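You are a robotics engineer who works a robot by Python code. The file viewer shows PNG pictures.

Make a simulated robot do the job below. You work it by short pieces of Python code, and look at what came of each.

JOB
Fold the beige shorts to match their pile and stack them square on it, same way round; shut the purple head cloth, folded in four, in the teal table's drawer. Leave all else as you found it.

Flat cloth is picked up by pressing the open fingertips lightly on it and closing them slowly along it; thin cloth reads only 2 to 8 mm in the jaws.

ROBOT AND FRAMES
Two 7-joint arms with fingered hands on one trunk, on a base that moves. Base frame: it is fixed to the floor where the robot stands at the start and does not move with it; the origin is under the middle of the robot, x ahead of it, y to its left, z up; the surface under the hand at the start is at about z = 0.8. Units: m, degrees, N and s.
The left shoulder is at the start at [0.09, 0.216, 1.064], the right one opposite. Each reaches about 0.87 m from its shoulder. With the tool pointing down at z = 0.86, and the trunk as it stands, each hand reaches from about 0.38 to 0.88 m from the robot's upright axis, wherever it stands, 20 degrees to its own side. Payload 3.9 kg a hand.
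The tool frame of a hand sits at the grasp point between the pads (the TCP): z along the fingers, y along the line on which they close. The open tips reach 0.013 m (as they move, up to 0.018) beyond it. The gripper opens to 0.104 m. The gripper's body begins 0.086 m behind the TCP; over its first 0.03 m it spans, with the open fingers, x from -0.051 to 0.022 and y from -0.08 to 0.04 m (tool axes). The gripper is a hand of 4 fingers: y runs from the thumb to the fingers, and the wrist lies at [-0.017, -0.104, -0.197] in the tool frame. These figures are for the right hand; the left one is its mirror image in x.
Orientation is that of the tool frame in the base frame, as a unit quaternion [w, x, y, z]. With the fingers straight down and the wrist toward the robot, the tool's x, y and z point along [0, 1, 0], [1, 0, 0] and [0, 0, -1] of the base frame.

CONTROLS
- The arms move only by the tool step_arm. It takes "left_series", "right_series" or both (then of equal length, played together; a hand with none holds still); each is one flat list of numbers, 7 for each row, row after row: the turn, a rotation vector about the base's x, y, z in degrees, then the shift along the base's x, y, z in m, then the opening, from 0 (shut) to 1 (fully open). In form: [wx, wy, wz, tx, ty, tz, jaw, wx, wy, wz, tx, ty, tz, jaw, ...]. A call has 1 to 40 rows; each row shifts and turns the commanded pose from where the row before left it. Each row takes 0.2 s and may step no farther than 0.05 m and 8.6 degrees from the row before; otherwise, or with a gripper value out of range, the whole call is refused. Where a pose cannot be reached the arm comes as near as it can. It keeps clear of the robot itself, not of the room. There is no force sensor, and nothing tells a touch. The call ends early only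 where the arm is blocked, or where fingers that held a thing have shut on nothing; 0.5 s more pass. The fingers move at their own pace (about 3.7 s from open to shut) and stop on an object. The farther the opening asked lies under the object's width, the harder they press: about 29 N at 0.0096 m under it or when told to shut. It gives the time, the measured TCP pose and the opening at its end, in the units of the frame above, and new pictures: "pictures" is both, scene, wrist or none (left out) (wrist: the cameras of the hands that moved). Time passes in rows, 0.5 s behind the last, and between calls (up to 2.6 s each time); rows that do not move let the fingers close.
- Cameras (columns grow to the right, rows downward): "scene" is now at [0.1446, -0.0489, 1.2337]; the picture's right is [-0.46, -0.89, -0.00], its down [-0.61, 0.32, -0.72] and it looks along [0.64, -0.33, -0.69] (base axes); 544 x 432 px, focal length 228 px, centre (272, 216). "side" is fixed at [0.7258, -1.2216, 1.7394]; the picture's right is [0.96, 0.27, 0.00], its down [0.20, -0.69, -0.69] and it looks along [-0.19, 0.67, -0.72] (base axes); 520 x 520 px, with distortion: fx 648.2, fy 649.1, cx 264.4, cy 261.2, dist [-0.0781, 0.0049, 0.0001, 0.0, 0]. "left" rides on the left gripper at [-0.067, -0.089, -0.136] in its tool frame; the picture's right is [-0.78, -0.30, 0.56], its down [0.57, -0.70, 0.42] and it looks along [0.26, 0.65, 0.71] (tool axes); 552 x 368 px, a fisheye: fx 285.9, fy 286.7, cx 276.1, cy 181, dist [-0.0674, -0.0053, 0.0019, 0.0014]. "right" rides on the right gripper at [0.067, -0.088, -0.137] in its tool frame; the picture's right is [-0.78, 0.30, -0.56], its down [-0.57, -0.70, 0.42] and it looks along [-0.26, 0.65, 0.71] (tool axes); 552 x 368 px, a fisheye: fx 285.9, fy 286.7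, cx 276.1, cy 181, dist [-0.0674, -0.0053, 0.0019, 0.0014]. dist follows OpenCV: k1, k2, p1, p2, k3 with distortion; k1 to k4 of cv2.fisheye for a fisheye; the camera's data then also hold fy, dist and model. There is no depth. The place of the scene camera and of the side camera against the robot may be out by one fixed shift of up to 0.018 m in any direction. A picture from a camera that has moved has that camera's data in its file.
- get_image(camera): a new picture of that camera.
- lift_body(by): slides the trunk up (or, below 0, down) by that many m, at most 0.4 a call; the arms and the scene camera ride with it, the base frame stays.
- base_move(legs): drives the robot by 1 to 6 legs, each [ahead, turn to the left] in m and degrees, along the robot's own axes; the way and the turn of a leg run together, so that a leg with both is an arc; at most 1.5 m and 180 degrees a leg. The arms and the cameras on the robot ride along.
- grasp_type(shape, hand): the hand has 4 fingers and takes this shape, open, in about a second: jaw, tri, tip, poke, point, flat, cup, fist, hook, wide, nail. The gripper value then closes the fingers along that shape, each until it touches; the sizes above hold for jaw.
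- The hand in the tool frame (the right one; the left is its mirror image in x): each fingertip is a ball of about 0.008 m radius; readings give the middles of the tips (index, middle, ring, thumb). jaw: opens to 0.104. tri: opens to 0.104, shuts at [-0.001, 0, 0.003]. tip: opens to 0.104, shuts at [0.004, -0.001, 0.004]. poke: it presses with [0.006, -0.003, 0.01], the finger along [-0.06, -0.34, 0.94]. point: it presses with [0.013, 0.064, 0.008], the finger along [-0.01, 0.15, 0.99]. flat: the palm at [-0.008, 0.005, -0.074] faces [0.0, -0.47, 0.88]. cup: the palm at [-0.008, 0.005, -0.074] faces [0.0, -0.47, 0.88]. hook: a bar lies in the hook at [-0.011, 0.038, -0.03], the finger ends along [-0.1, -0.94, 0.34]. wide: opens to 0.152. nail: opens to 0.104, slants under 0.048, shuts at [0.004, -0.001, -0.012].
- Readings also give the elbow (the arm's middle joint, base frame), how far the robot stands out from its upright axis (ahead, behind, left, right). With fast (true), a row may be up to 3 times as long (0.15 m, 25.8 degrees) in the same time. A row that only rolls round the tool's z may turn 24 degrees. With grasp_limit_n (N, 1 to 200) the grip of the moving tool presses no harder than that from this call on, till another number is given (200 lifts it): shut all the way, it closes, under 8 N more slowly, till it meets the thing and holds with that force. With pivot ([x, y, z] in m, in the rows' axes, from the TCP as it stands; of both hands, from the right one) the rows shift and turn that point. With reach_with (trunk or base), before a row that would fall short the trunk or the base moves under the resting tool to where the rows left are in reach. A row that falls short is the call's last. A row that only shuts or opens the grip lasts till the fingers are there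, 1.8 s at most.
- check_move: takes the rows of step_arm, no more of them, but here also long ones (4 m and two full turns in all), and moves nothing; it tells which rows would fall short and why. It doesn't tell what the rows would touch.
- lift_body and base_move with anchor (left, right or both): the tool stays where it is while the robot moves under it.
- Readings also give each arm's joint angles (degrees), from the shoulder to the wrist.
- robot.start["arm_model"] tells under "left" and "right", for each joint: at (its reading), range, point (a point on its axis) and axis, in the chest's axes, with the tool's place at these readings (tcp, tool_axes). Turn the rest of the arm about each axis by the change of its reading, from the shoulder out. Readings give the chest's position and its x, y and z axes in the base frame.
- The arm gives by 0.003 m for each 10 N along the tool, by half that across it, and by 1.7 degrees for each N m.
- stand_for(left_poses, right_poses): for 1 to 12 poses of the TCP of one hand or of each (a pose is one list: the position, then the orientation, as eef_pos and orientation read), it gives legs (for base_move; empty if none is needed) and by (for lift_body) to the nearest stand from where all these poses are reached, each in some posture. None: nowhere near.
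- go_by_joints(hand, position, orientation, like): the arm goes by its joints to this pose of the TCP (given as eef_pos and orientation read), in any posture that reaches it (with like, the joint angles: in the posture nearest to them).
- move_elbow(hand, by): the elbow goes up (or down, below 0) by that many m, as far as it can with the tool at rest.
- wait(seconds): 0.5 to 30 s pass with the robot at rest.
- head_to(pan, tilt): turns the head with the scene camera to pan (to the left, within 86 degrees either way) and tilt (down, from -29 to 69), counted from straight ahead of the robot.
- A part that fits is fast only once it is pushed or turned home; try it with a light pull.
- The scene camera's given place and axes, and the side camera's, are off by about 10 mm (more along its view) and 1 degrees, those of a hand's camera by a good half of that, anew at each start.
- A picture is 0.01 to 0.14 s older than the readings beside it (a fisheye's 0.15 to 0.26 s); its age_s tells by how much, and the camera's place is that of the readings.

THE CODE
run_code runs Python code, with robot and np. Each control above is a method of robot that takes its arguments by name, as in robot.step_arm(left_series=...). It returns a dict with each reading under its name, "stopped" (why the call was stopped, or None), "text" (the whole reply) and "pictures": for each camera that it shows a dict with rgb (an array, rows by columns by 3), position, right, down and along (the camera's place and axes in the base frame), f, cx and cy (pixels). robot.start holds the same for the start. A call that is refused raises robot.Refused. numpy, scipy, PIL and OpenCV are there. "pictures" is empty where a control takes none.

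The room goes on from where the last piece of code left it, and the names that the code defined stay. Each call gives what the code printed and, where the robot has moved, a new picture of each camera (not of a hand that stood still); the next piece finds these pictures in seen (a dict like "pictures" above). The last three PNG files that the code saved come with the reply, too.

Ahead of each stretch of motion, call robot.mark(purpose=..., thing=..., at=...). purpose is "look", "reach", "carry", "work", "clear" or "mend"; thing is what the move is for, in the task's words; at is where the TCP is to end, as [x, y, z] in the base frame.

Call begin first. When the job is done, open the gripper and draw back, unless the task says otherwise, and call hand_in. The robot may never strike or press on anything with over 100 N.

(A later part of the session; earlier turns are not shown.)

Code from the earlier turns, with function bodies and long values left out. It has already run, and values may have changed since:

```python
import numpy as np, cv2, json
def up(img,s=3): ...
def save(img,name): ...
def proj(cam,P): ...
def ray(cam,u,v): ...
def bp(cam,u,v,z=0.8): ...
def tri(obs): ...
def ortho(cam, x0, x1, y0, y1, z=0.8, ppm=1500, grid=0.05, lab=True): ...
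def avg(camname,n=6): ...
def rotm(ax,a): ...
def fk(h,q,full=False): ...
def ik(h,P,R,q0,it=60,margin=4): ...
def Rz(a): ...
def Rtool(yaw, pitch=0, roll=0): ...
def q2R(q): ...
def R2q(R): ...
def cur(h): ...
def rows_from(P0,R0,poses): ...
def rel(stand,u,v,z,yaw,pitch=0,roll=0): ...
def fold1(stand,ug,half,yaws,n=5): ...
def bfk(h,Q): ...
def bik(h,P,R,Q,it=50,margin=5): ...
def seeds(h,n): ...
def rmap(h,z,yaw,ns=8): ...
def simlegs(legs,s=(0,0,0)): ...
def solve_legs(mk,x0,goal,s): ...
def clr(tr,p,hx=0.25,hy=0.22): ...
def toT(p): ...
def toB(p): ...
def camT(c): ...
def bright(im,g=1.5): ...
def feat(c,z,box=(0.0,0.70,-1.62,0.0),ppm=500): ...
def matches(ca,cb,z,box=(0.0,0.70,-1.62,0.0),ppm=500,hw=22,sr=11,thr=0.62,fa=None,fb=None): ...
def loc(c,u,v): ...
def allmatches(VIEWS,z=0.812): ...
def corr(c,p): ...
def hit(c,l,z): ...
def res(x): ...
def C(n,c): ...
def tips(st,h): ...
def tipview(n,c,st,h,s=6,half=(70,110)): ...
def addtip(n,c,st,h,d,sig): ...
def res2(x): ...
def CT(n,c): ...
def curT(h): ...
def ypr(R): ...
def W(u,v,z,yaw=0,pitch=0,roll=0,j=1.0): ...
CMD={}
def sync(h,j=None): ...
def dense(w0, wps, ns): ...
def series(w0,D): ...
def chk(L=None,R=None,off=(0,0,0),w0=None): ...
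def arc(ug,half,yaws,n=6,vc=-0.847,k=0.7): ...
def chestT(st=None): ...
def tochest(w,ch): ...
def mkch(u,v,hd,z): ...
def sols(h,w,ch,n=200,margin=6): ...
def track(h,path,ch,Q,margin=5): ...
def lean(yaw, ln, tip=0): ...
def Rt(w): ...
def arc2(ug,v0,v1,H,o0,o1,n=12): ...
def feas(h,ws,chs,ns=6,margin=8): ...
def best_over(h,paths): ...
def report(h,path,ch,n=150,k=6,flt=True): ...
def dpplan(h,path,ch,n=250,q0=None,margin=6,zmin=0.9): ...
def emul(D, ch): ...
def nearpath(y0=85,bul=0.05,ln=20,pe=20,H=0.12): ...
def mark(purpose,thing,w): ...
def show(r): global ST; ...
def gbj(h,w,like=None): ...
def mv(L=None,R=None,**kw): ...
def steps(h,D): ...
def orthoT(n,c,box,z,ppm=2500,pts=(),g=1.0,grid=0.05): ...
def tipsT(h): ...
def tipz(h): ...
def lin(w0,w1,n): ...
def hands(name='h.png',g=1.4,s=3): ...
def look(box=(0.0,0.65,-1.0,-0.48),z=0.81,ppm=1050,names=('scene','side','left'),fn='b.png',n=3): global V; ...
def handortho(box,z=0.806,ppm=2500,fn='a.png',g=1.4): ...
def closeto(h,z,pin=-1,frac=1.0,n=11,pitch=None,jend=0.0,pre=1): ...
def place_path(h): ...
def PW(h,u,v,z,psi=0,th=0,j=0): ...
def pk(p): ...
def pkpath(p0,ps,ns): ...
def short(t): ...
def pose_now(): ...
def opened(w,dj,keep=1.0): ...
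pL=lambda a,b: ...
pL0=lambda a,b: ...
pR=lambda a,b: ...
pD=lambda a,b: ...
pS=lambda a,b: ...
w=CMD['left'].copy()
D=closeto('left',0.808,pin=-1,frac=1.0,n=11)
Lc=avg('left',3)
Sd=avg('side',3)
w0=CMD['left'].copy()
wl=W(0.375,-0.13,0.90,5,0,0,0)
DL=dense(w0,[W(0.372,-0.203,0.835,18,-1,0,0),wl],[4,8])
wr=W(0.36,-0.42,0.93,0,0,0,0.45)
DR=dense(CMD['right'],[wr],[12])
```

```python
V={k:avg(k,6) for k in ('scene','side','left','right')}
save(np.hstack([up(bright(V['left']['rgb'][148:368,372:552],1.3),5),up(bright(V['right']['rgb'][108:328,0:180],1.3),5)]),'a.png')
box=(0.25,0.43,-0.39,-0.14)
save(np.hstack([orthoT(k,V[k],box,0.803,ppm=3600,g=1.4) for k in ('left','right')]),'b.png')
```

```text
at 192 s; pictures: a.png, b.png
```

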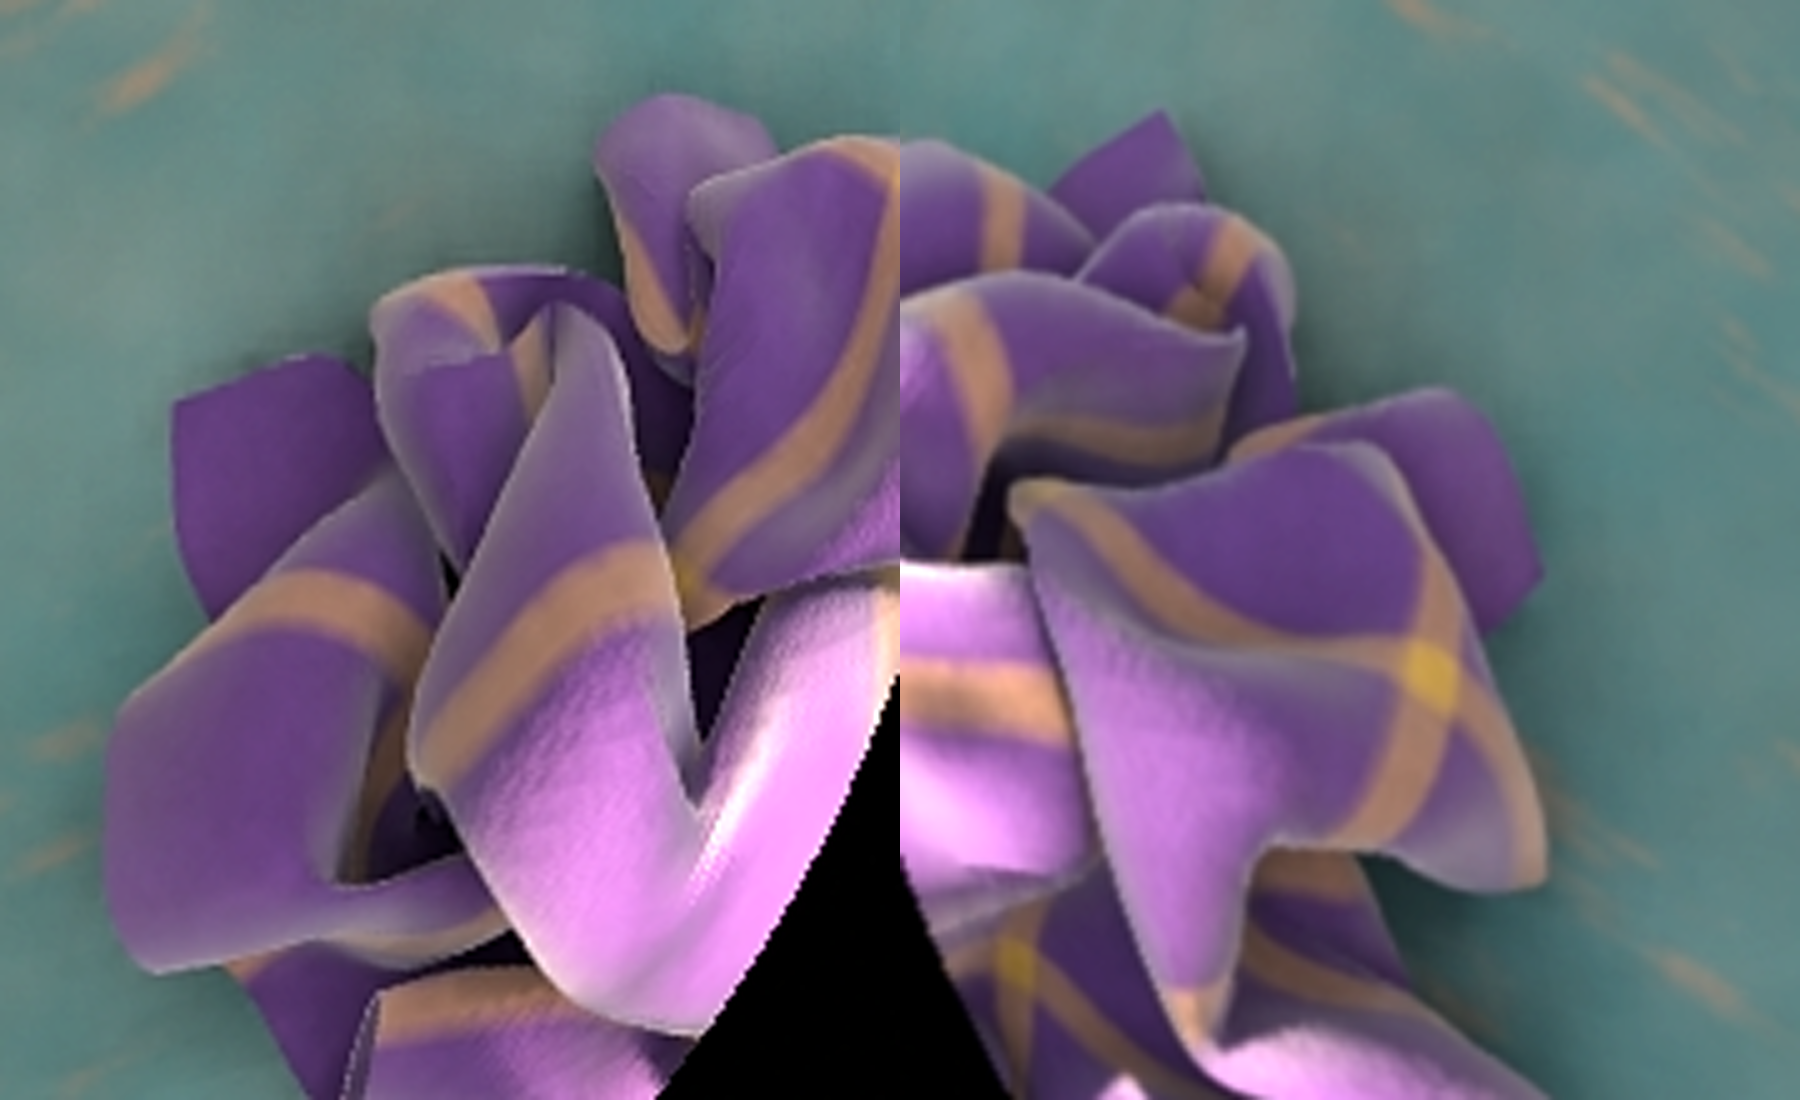

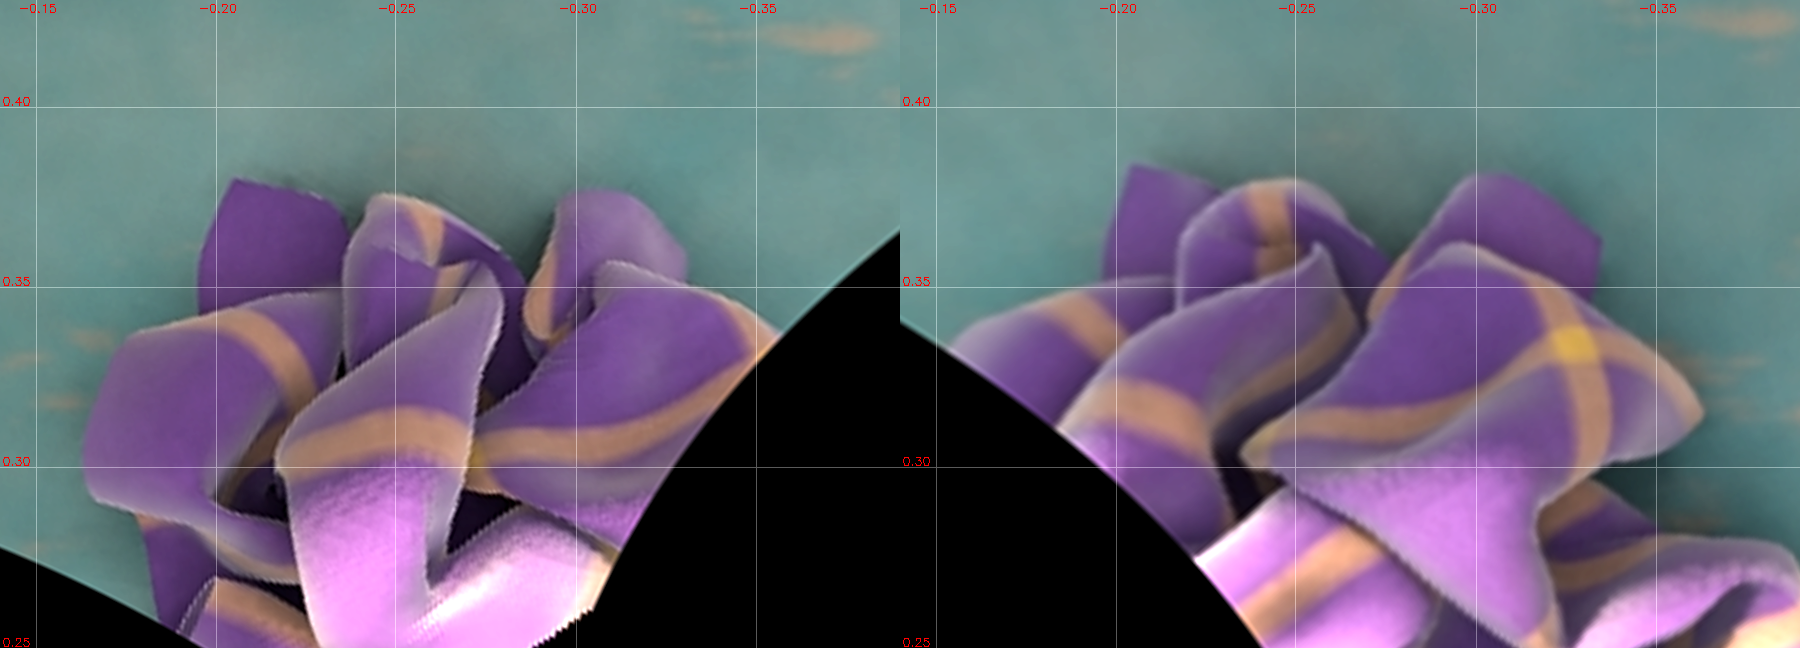

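```python
def at_tip(P,yaw,pitch,roll,j,which='thumb'):
    w=W(0,0,0,yaw,pitch,roll,j); y=(0.0085+0.052*j)
    loc=np.array([0,-y,0.0027]) if which=='thumb' else np.array([0,y,0.0045])
    w[:3]=np.array(P)-Rt(w)@loc; return w
w1=at_tip((0.366,-0.213,0.8055),20,8,0,0.42)
wa=w1.copy(); wa[:3]+=(0.008,0.008,0.03)
w2=at_tip((0.366+0.04,-0.213+0.075,0.8055),25,8,0,0.42)
D1=dense(CMD['left'],[wa,w1],[9,4])
print(w1,w2,steps('left',D1),short(chk(np.vstack([D1,lin(w1,w2,8)]))))
mark('mend','purple head cloth, slide its corner out of the heap',w2)
r=mv(D1,None,pictures='wrist'); print(tipsT('left'))
hands()
```

```text
[ 0.394 -0.203  0.812 20.     8.     0.     0.42 ] [ 0.433 -0.125  0.812 25.     8.     0.     0.42 ] (np.float64(3.1), np.float64(0.013)) every row is in reach
t 196.8 stopped None chestT [-0.31  -0.359  1.16 ] hd -0.1
left [0.3949, -0.2024, 0.8147] [20.  8.  0.] open 0.041 q [68.8, 46.2, -91.7, 86.0, 30.5, -61.3, 101.4] el [ 0.03  -0.002  1.113]
right [0.3606, -0.4192, 0.9298] [ 0.2 -0.2  0. ] open 0.0465 q [62.9, 41.1, -62.0, 95.2, 40.5, -75.4, 66.4] el [ 0.03  -0.701  1.09 ]
[[ 0.426 -0.2    0.815]
 [ 0.419 -0.182  0.815]
 [ 0.411 -0.162  0.819]
 [ 0.367 -0.212  0.808]]
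at 197 s; pictures: scene, left, side, h.png
```

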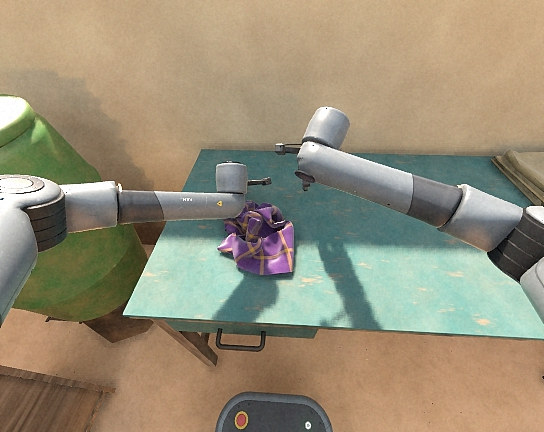

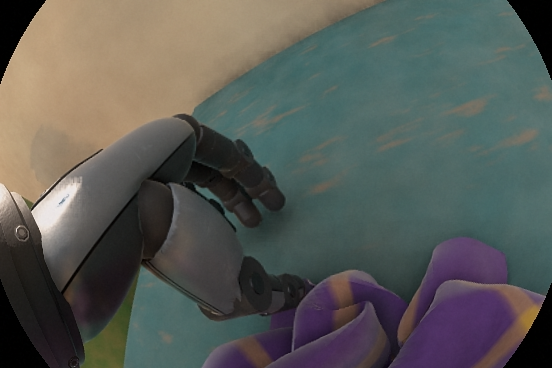

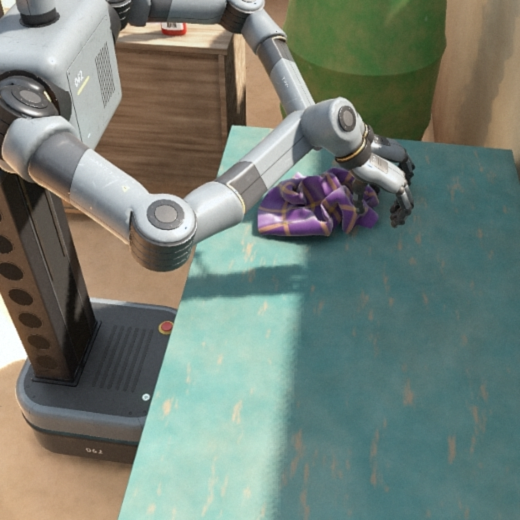

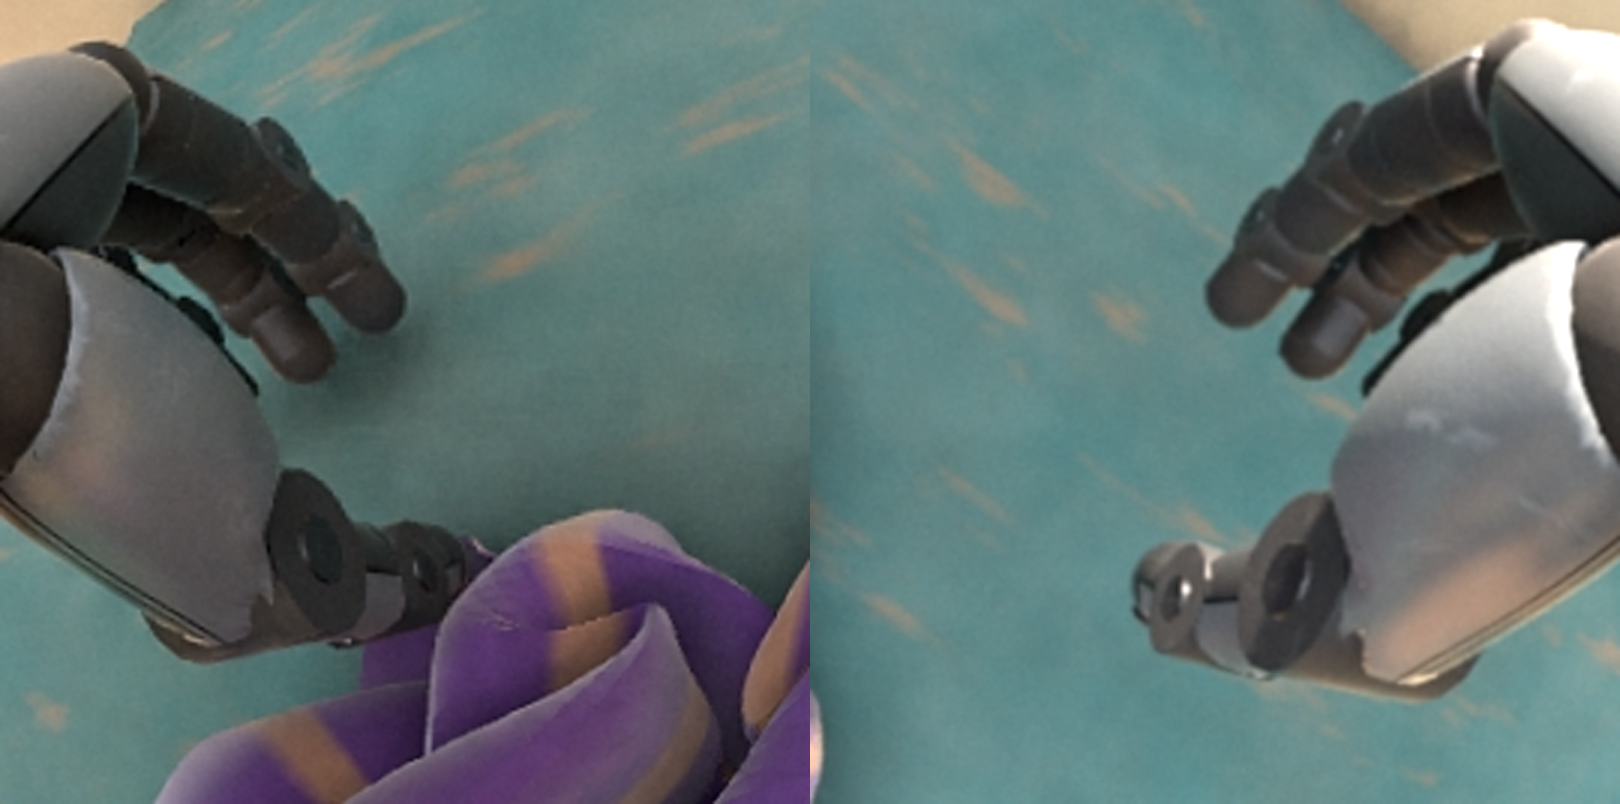

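```python
w2[2]=0.813
r=mv(dense(CMD['left'],[w2],[9]),None,pictures='wrist'); print(tipsT('left'))
V={k:avg(k,3) for k in ('scene','side','left','right')}
box=(0.25,0.48,-0.39,-0.08)
save(np.hstack([orthoT(k,V[k],box,0.803,ppm=2900,g=1.4,pts=tipsT('left')) for k in ('left','right')]),'b.png')
```

```text
t 199.0 stopped None chestT [-0.309 -0.359  1.159] hd -0.1
left [0.4335, -0.125, 0.8148] [25.  8.  0.] open 0.0431 q [68.8, 47.9, -91.7, 76.0, 34.9, -55.0, 97.3] el [0.026 0.005 1.116]
right [0.3607, -0.4193, 0.9297] [ 0.2 -0.2  0. ] open 0.0465 q [63.0, 41.1, -62.0, 95.2, 40.6, -75.5, 66.4] el [ 0.03  -0.701  1.09 ]
[[ 0.465 -0.12   0.815]
 [ 0.456 -0.103  0.815]
 [ 0.446 -0.084  0.819]
 [ 0.406 -0.138  0.808]]
at 199 s; pictures: scene, left, side, b.png
```

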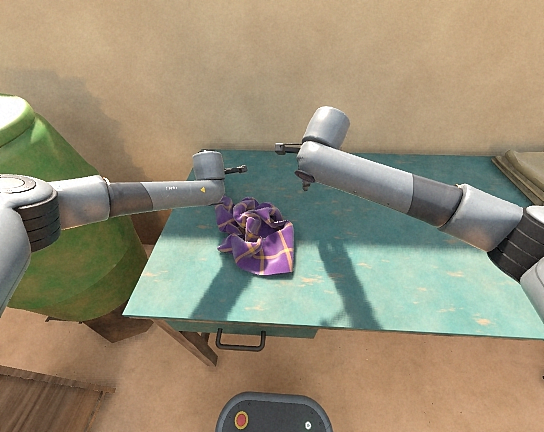

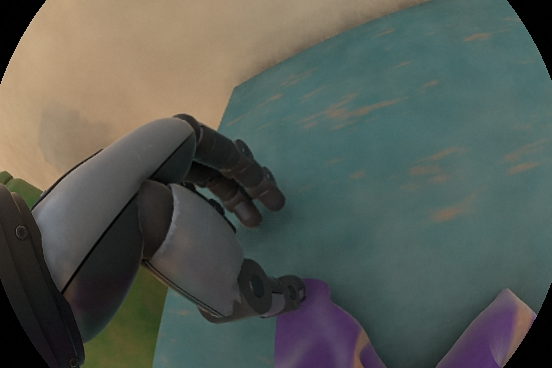

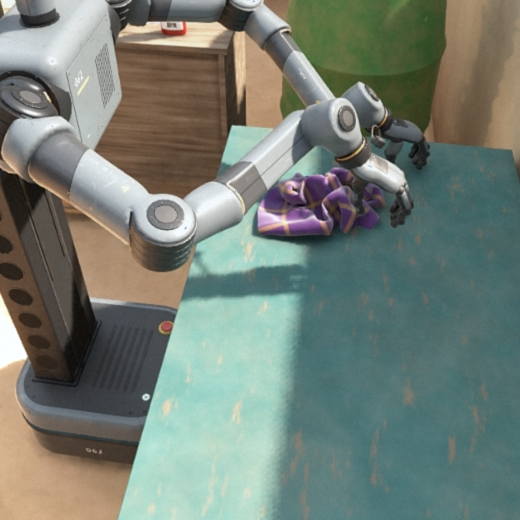

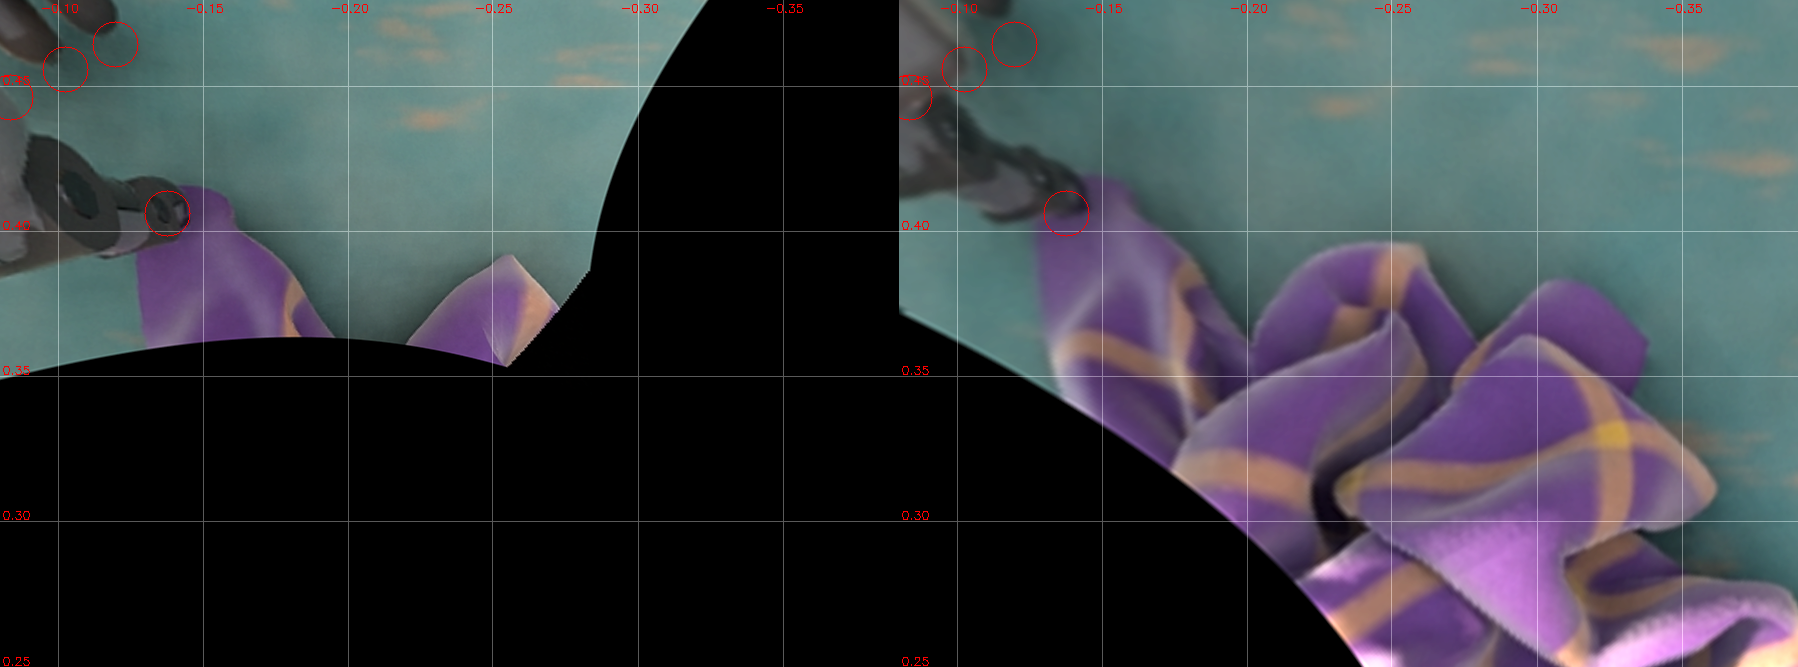

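```python
w1=W(0.378,-0.152,0.809,16,0.7,0,0.42)
wa=CMD['left'].copy(); wa[2]+=0.018; wa[:2]+=(-0.004,-0.002)
wb=w1.copy(); wb[2]=0.835; wb[:2]+=(0.004,0.002)
D1=dense(CMD['left'],[wa,wb,w1],[2,4,4])
print(steps('left',D1))
mark('reach','purple head cloth, far-left corner',w1)
r=mv(D1,None,pictures='wrist'); print(tipsT('left'))
V={k:avg(k,3) for k in ('left','right')}
box=(0.25,0.48,-0.39,-0.08)
save(np.hstack([orthoT(k,V[k],box,0.803,ppm=2900,g=1.4,pts=tipsT('left')) for k in ('left','right')]),'b.png')
```

```text
(np.float64(4.0), np.float64(0.017))
t 201.4 stopped None chestT [-0.309 -0.359  1.16 ] hd -0.1
left [0.3786, -0.1519, 0.8105] [16.1  0.8  0.1] open 0.0429 q [68.3, 54.9, -91.1, 89.7, 39.8, -54.2, 90.5] el [0.01  0.034 1.13 ]
right [0.3611, -0.4191, 0.9294] [ 0.2 -0.2  0. ] open 0.0465 q [62.9, 41.1, -62.0, 95.2, 40.5, -75.4, 66.5] el [ 0.03  -0.701  1.09 ]
[[ 0.41  -0.152  0.806]
 [ 0.404 -0.133  0.807]
 [ 0.398 -0.113  0.811]
 [ 0.349 -0.161  0.807]]
at 201 s; pictures: scene, left, side, b.png
```

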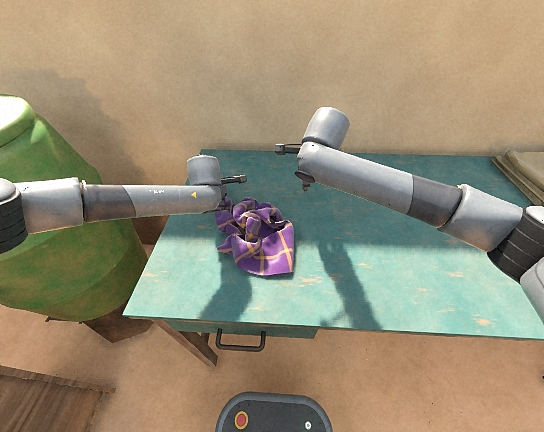

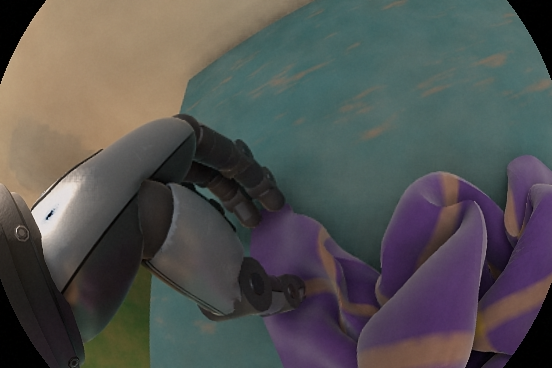

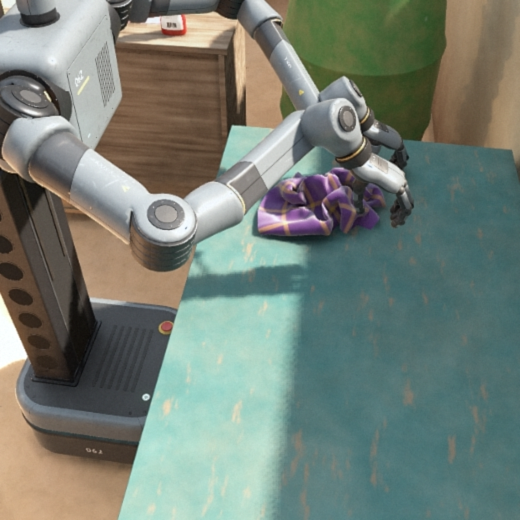

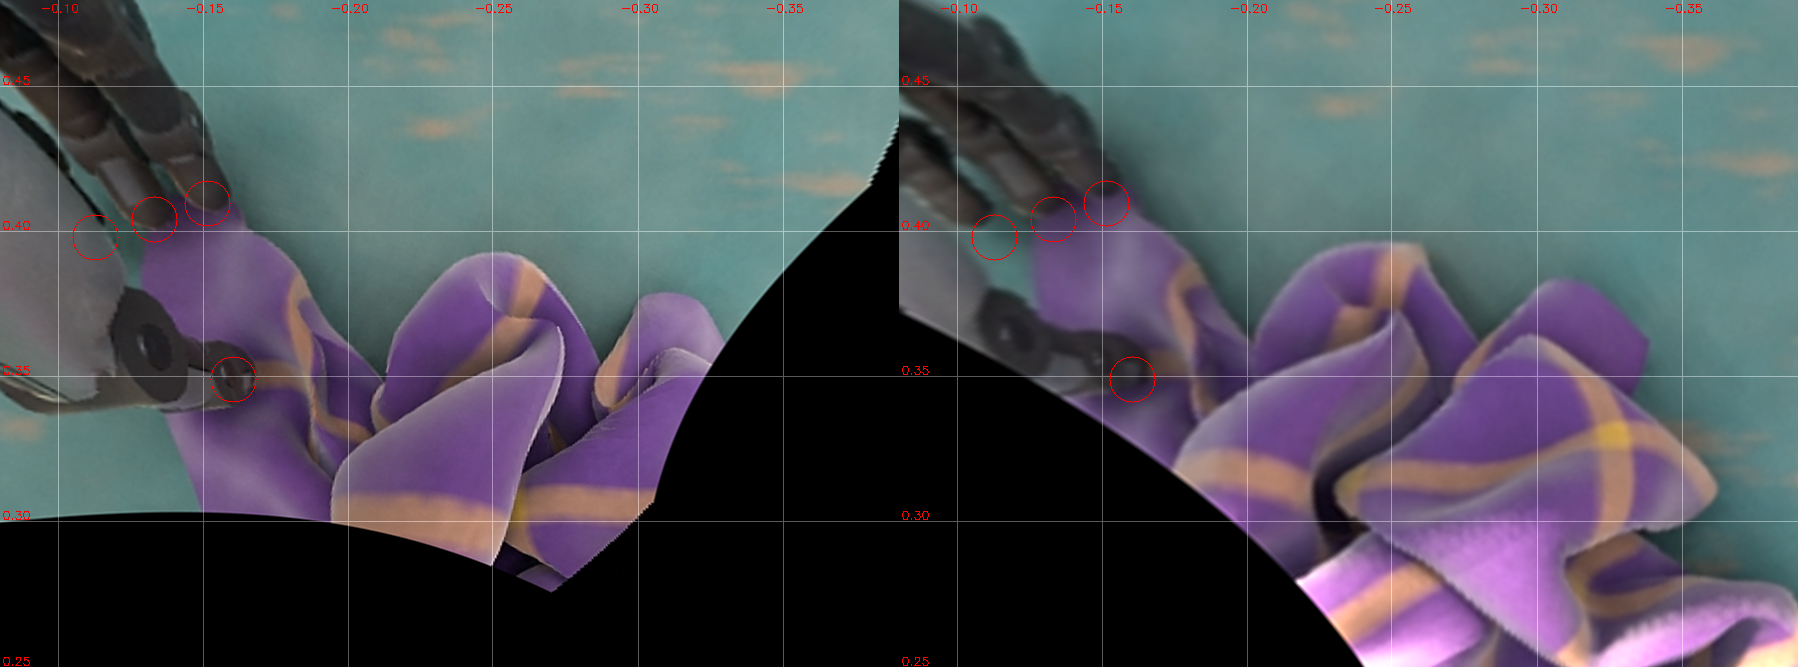

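```python
D=closeto('left',0.8075,pin=-1,frac=0.7,n=12,pitch=0.5)
r=mv(D,None,pictures='wrist'); print(tipsT('left'))
V={k:avg(k,3) for k in ('left','right')}
save(np.hstack([up(bright(V['left']['rgb'][148:368,200:380],1.5),5),up(bright(V['right']['rgb'][40:260,0:180],1.5),5)]),'a.png')
```

```text
t 204.6 stopped None chestT [-0.309 -0.359  1.16 ] hd -0.1
left [0.3635, -0.1554, 0.8095] [16.2  0.5  0.1] open 0.0059 q [67.5, 56.4, -90.8, 93.3, 38.6, -55.8, 92.2] el [0.005 0.041 1.13 ]
right [0.361, -0.4191, 0.9294] [ 0.2 -0.2  0. ] open 0.0465 q [62.9, 41.1, -62.0, 95.2, 40.5, -75.4, 66.4] el [ 0.03  -0.701  1.09 ]
[[ 0.376 -0.161  0.807]
 [ 0.371 -0.142  0.807]
 [ 0.362 -0.125  0.808]
 [ 0.361 -0.155  0.81 ]]
at 205 s; pictures: scene, left, side, a.png
```

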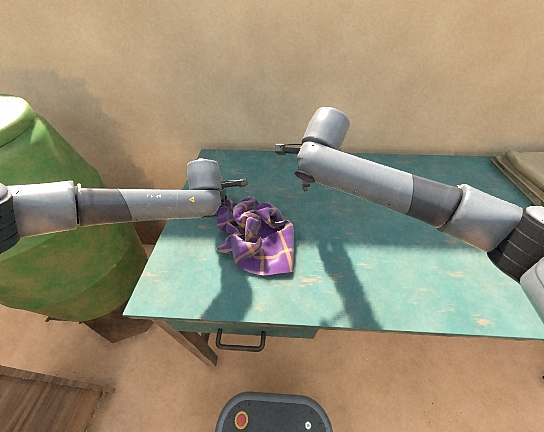

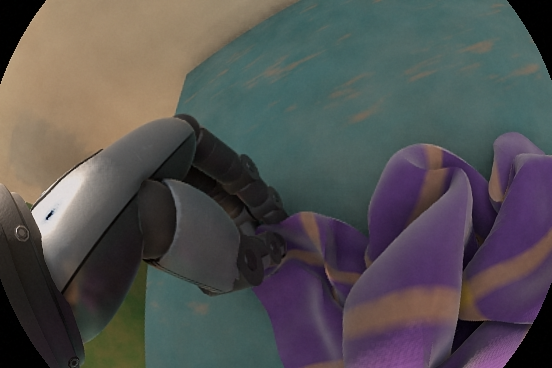

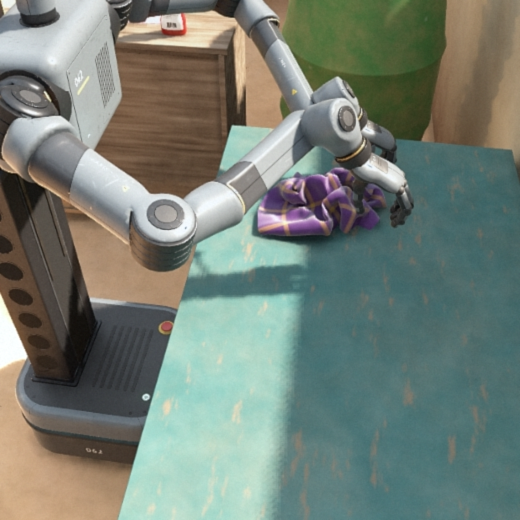

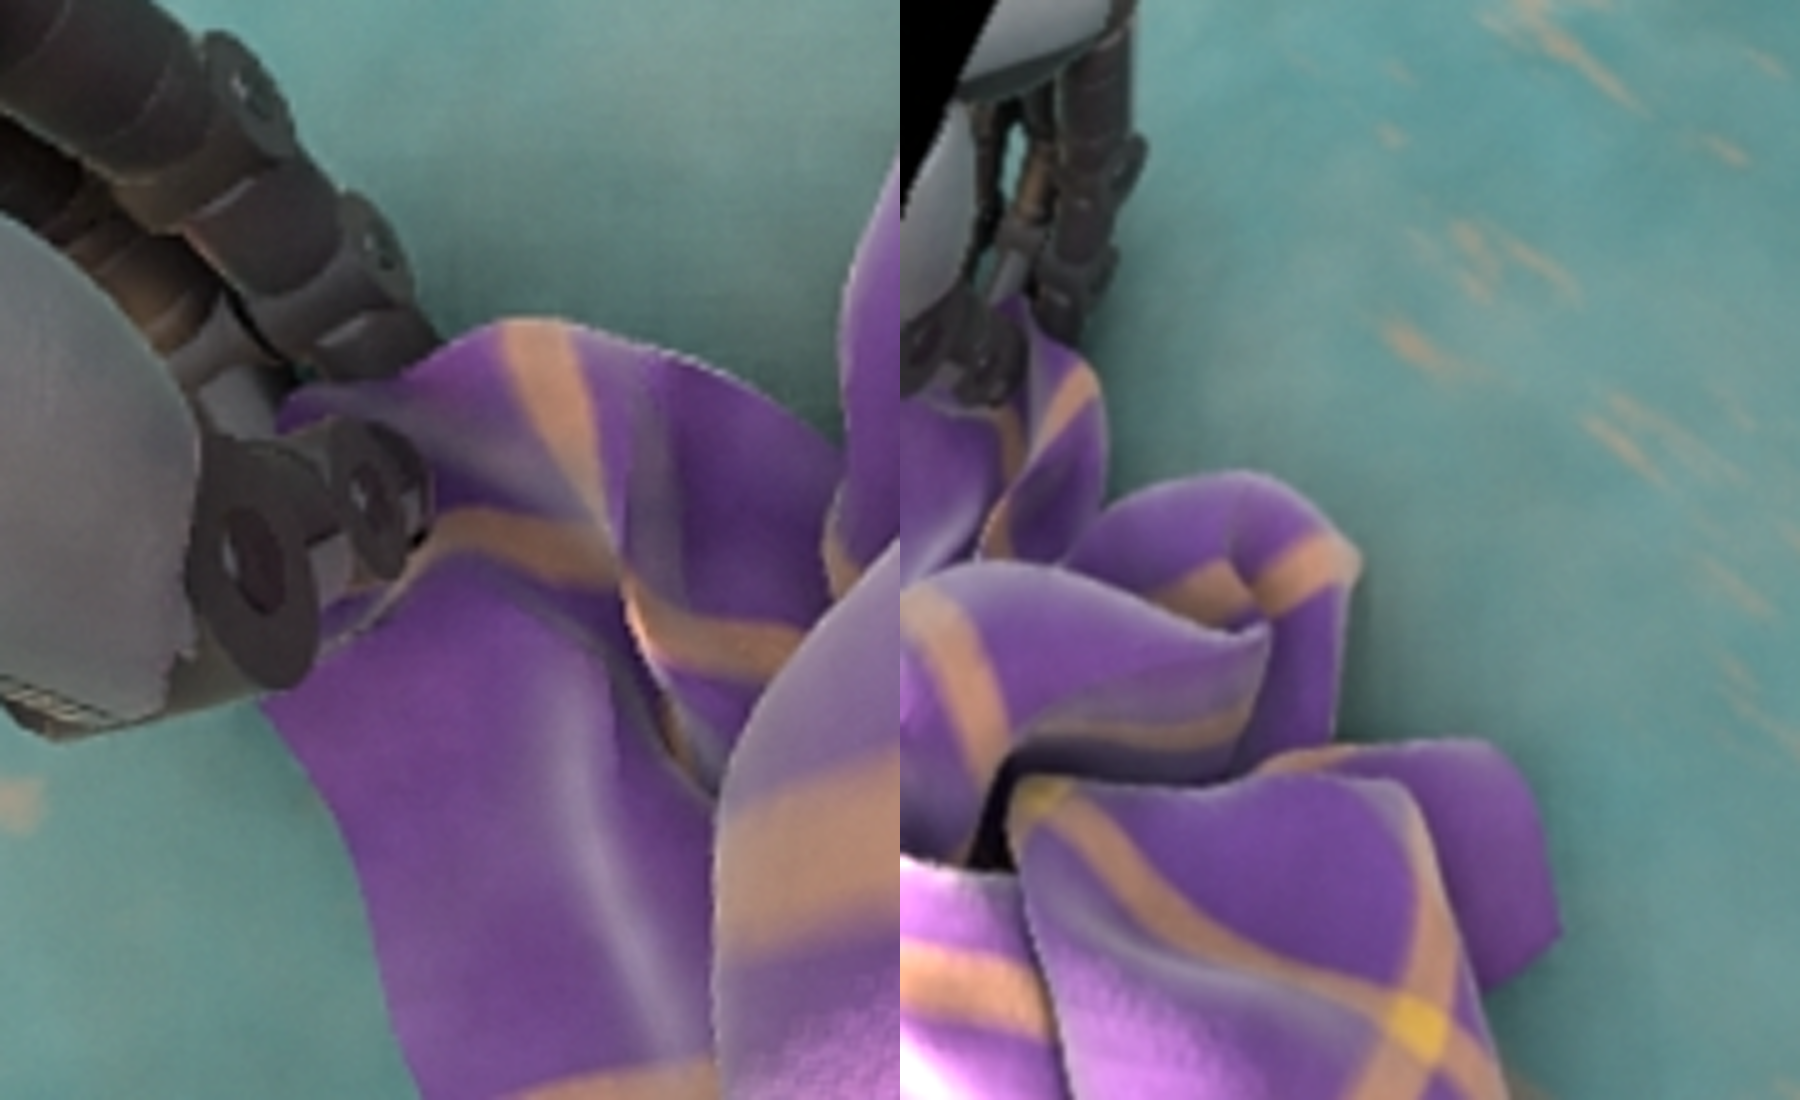

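```python
wl=W(0.37,-0.115,0.865,-5,0,0,0)
DL=dense(CMD['left'],[W(0.365,-0.152,0.825,13,0.5,0,0),wl,wl],[3,6,3])
w1=at_tip((0.366,-0.325,0.845),-10,8,0,0.42)
DR=dense(CMD['right'],[W(0.39,-0.375,0.905,-4,4,0,0.42),w1],[6,6])
print(steps('left',DL),steps('right',DR)); print(short(chk(DL,DR)))
mark('reach','purple head cloth, far-right corner',w1)
r=mv(DL,DR,pictures='wrist'); print(tipsT('right'))
V={k:avg(k,3) for k in ('left','right','side')}
box=(0.25,0.45,-0.42,-0.2)
save(np.hstack([orthoT(k,V[k],box,0.803,ppm=2700,g=1.4,pts=tipsT('right')) for k in ('left','right','side')]),'b.png')
```

```text
(np.float64(4.1), np.float64(0.012)) (np.float64(1.3), np.float64(0.013))
every row is in reach
t 207.6 stopped None chestT [-0.309 -0.359  1.162] hd -0.1
left [0.3697, -0.1142, 0.8652] [-4.7 -0.1  0.2] open 0.0036 q [72.6, 68.0, -91.2, 96.7, 53.9, -39.9, 61.6] el [-0.023  0.074  1.177]
right [0.3964, -0.329, 0.8512] [-10.1   8.   -0. ] open 0.0452 q [64.2, 18.5, -71.7, 70.0, 22.2, -71.2, 84.1] el [ 0.044 -0.593  1.054]
[[ 0.428 -0.324  0.852]
 [ 0.424 -0.345  0.852]
 [ 0.42  -0.366  0.855]
 [ 0.367 -0.324  0.844]]
at 208 s; pictures: scene, right, left, side, b.png
```

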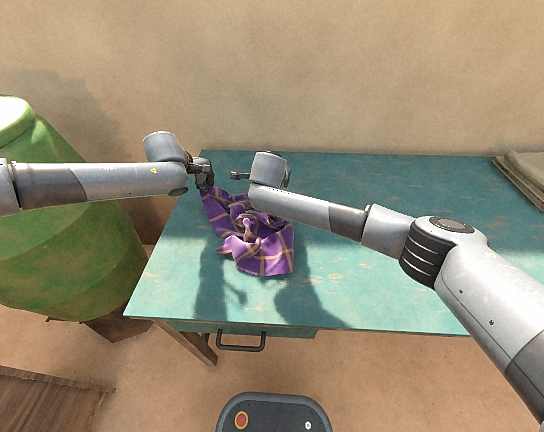

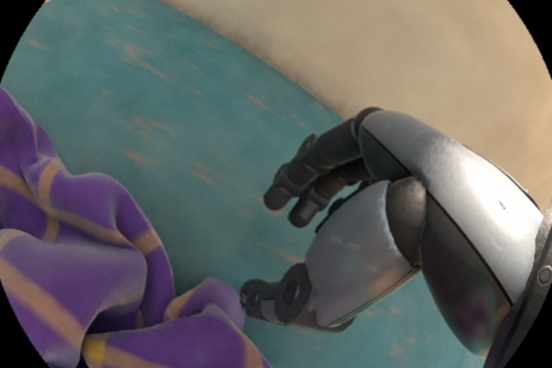

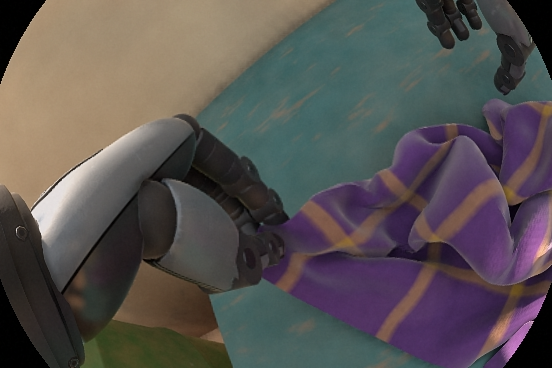

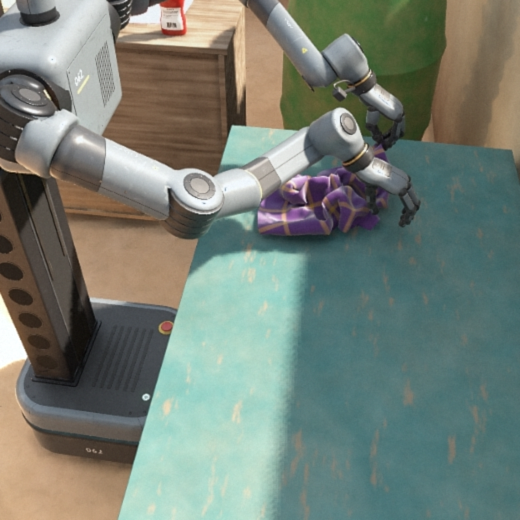

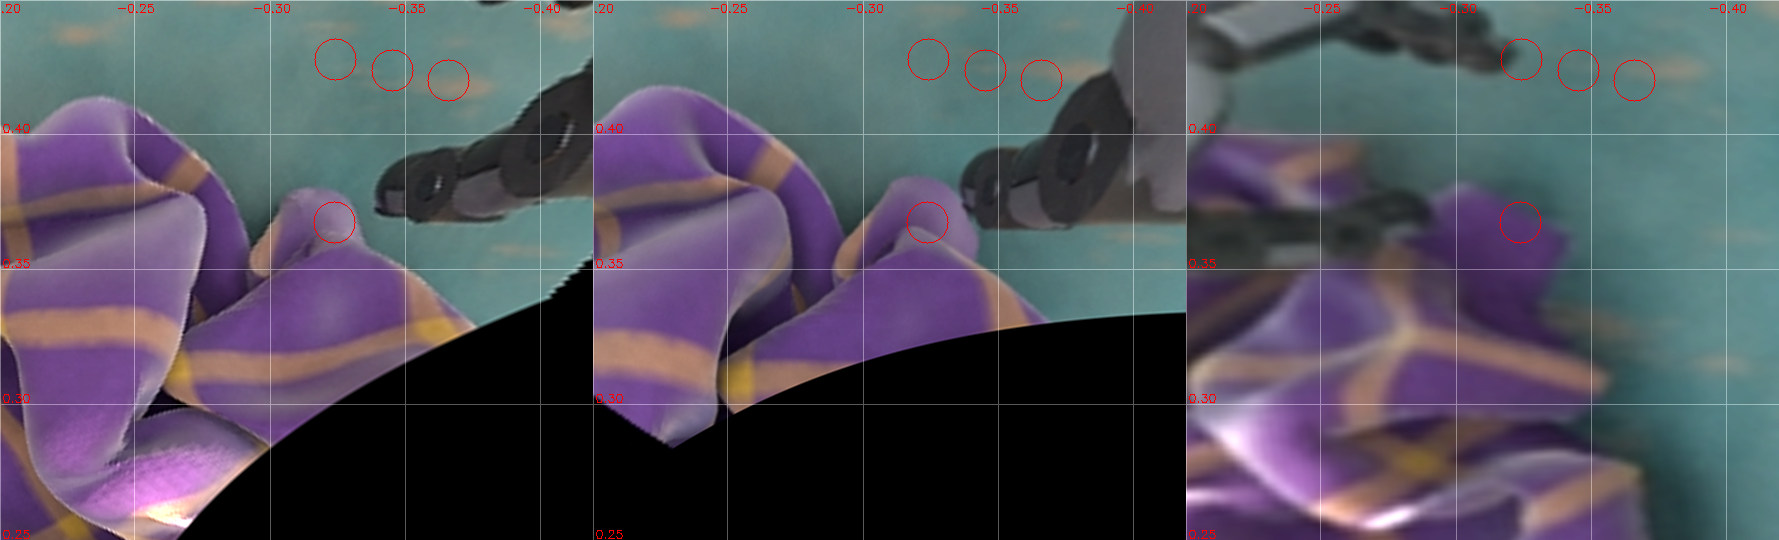

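```python
w1=at_tip((0.360,-0.324,0.811),-10,8,0,0.42)
r=mv(None,dense(CMD['right'],[w1],[5]),pictures='wrist'); print(w1,tipsT('right'))
V={k:avg(k,3) for k in ('left','right','side')}
box=(0.25,0.45,-0.42,-0.2)
save(np.hstack([orthoT(k,V[k],box,0.803,ppm=2700,g=1.4,pts=tipsT('right')) for k in ('left','right','side')]),'b.png')
```

```text
t 209.0 stopped None chestT [-0.31  -0.359  1.159] hd -0.1
left [0.3691, -0.1141, 0.866] [-4.7  0.   0.2] open 0.0036 q [72.7, 68.2, -91.2, 96.9, 54.2, -40.1, 61.5] el [-0.023  0.075  1.175]
right [0.3897, -0.3277, 0.8199] [-10.    7.8   0.1] open 0.0446 q [62.7, 17.6, -74.4, 68.2, 20.9, -68.8, 86.6] el [ 0.04  -0.591  1.042]
[  0.389  -0.329   0.818 -10.      8.      0.      0.42 ] [[ 0.421 -0.323  0.82 ]
 [ 0.417 -0.344  0.82 ]
 [ 0.414 -0.365  0.823]
 [ 0.36  -0.323  0.814]]
at 209 s; pictures: scene, right, side, b.png
```

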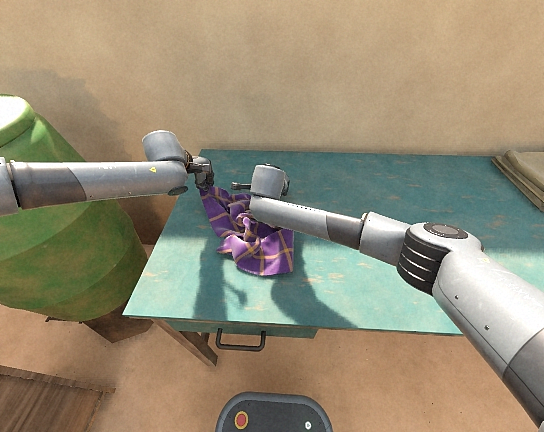

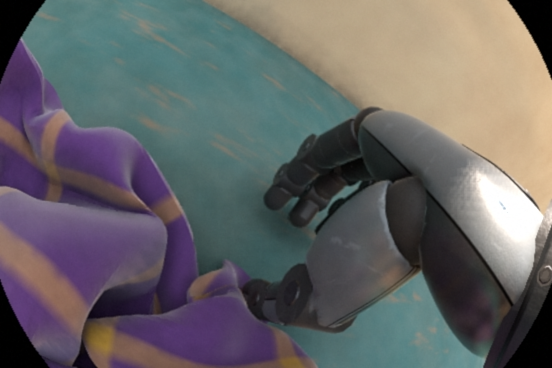

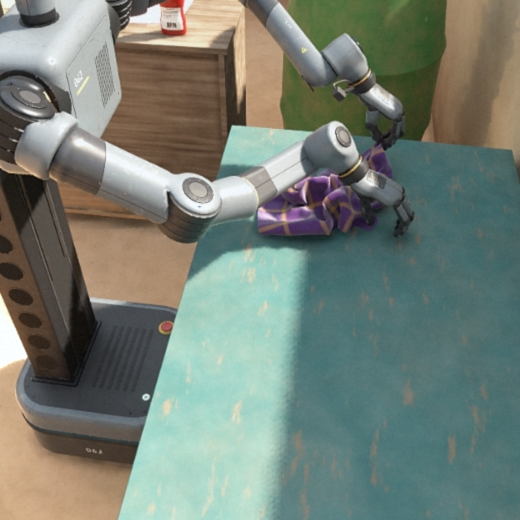

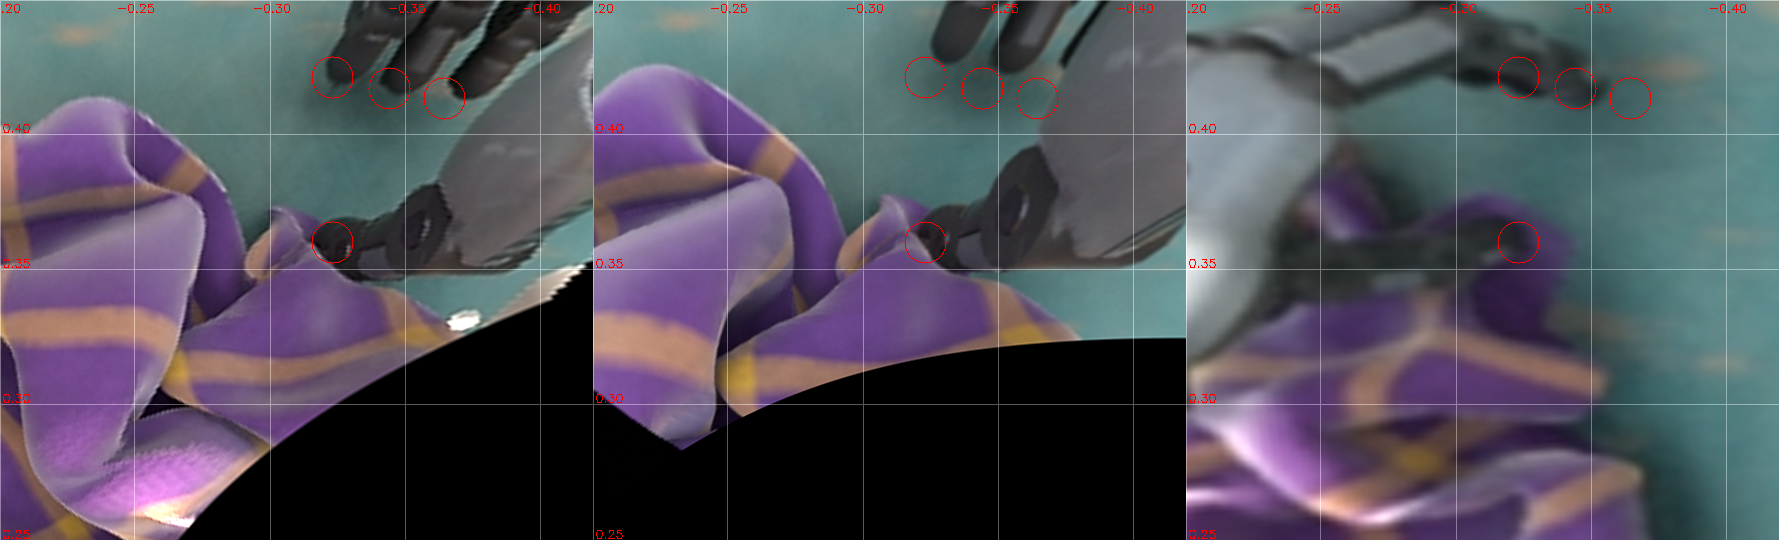

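```python
w2=at_tip((0.405,-0.44,0.812),-20,8,0,0.42)
D=dense(CMD['right'],[w2],[11]); print(short(chk(None,D)))
mark('work','purple head cloth, slide the far-right corner out',w2)
r=mv(None,D,pictures='wrist'); print(w2,tipsT('right'))
V={k:avg(k,3) for k in ('left','right','side','scene')}
box=(0.2,0.48,-0.52,-0.25)
save(np.hstack([orthoT(k,V[k],box,0.803,ppm=2200,g=1.4,pts=tipsT('right')) for k in ('left','right','side')]),'b.png')
```

```text
every row is in reach
t 211.7 stopped None chestT [-0.309 -0.359  1.161] hd -0.1
left [0.3694, -0.1138, 0.8656] [-4.7  0.   0.2] open 0.0036 q [72.6, 68.1, -91.2, 96.8, 54.0, -40.0, 61.5] el [-0.023  0.075  1.176]
right [0.434, -0.4475, 0.8208] [-19.8   7.9   0.4] open 0.0446 q [60.2, 26.4, -70.2, 66.2, 22.2, -66.4, 85.8] el [ 0.035 -0.637  1.047]
[  0.433  -0.45    0.819 -20.      8.      0.      0.42 ] [[ 0.466 -0.448  0.821]
 [ 0.459 -0.468  0.821]
 [ 0.451 -0.488  0.824]
 [ 0.405 -0.437  0.814]]
at 212 s; pictures: scene, right, side, b.png
```

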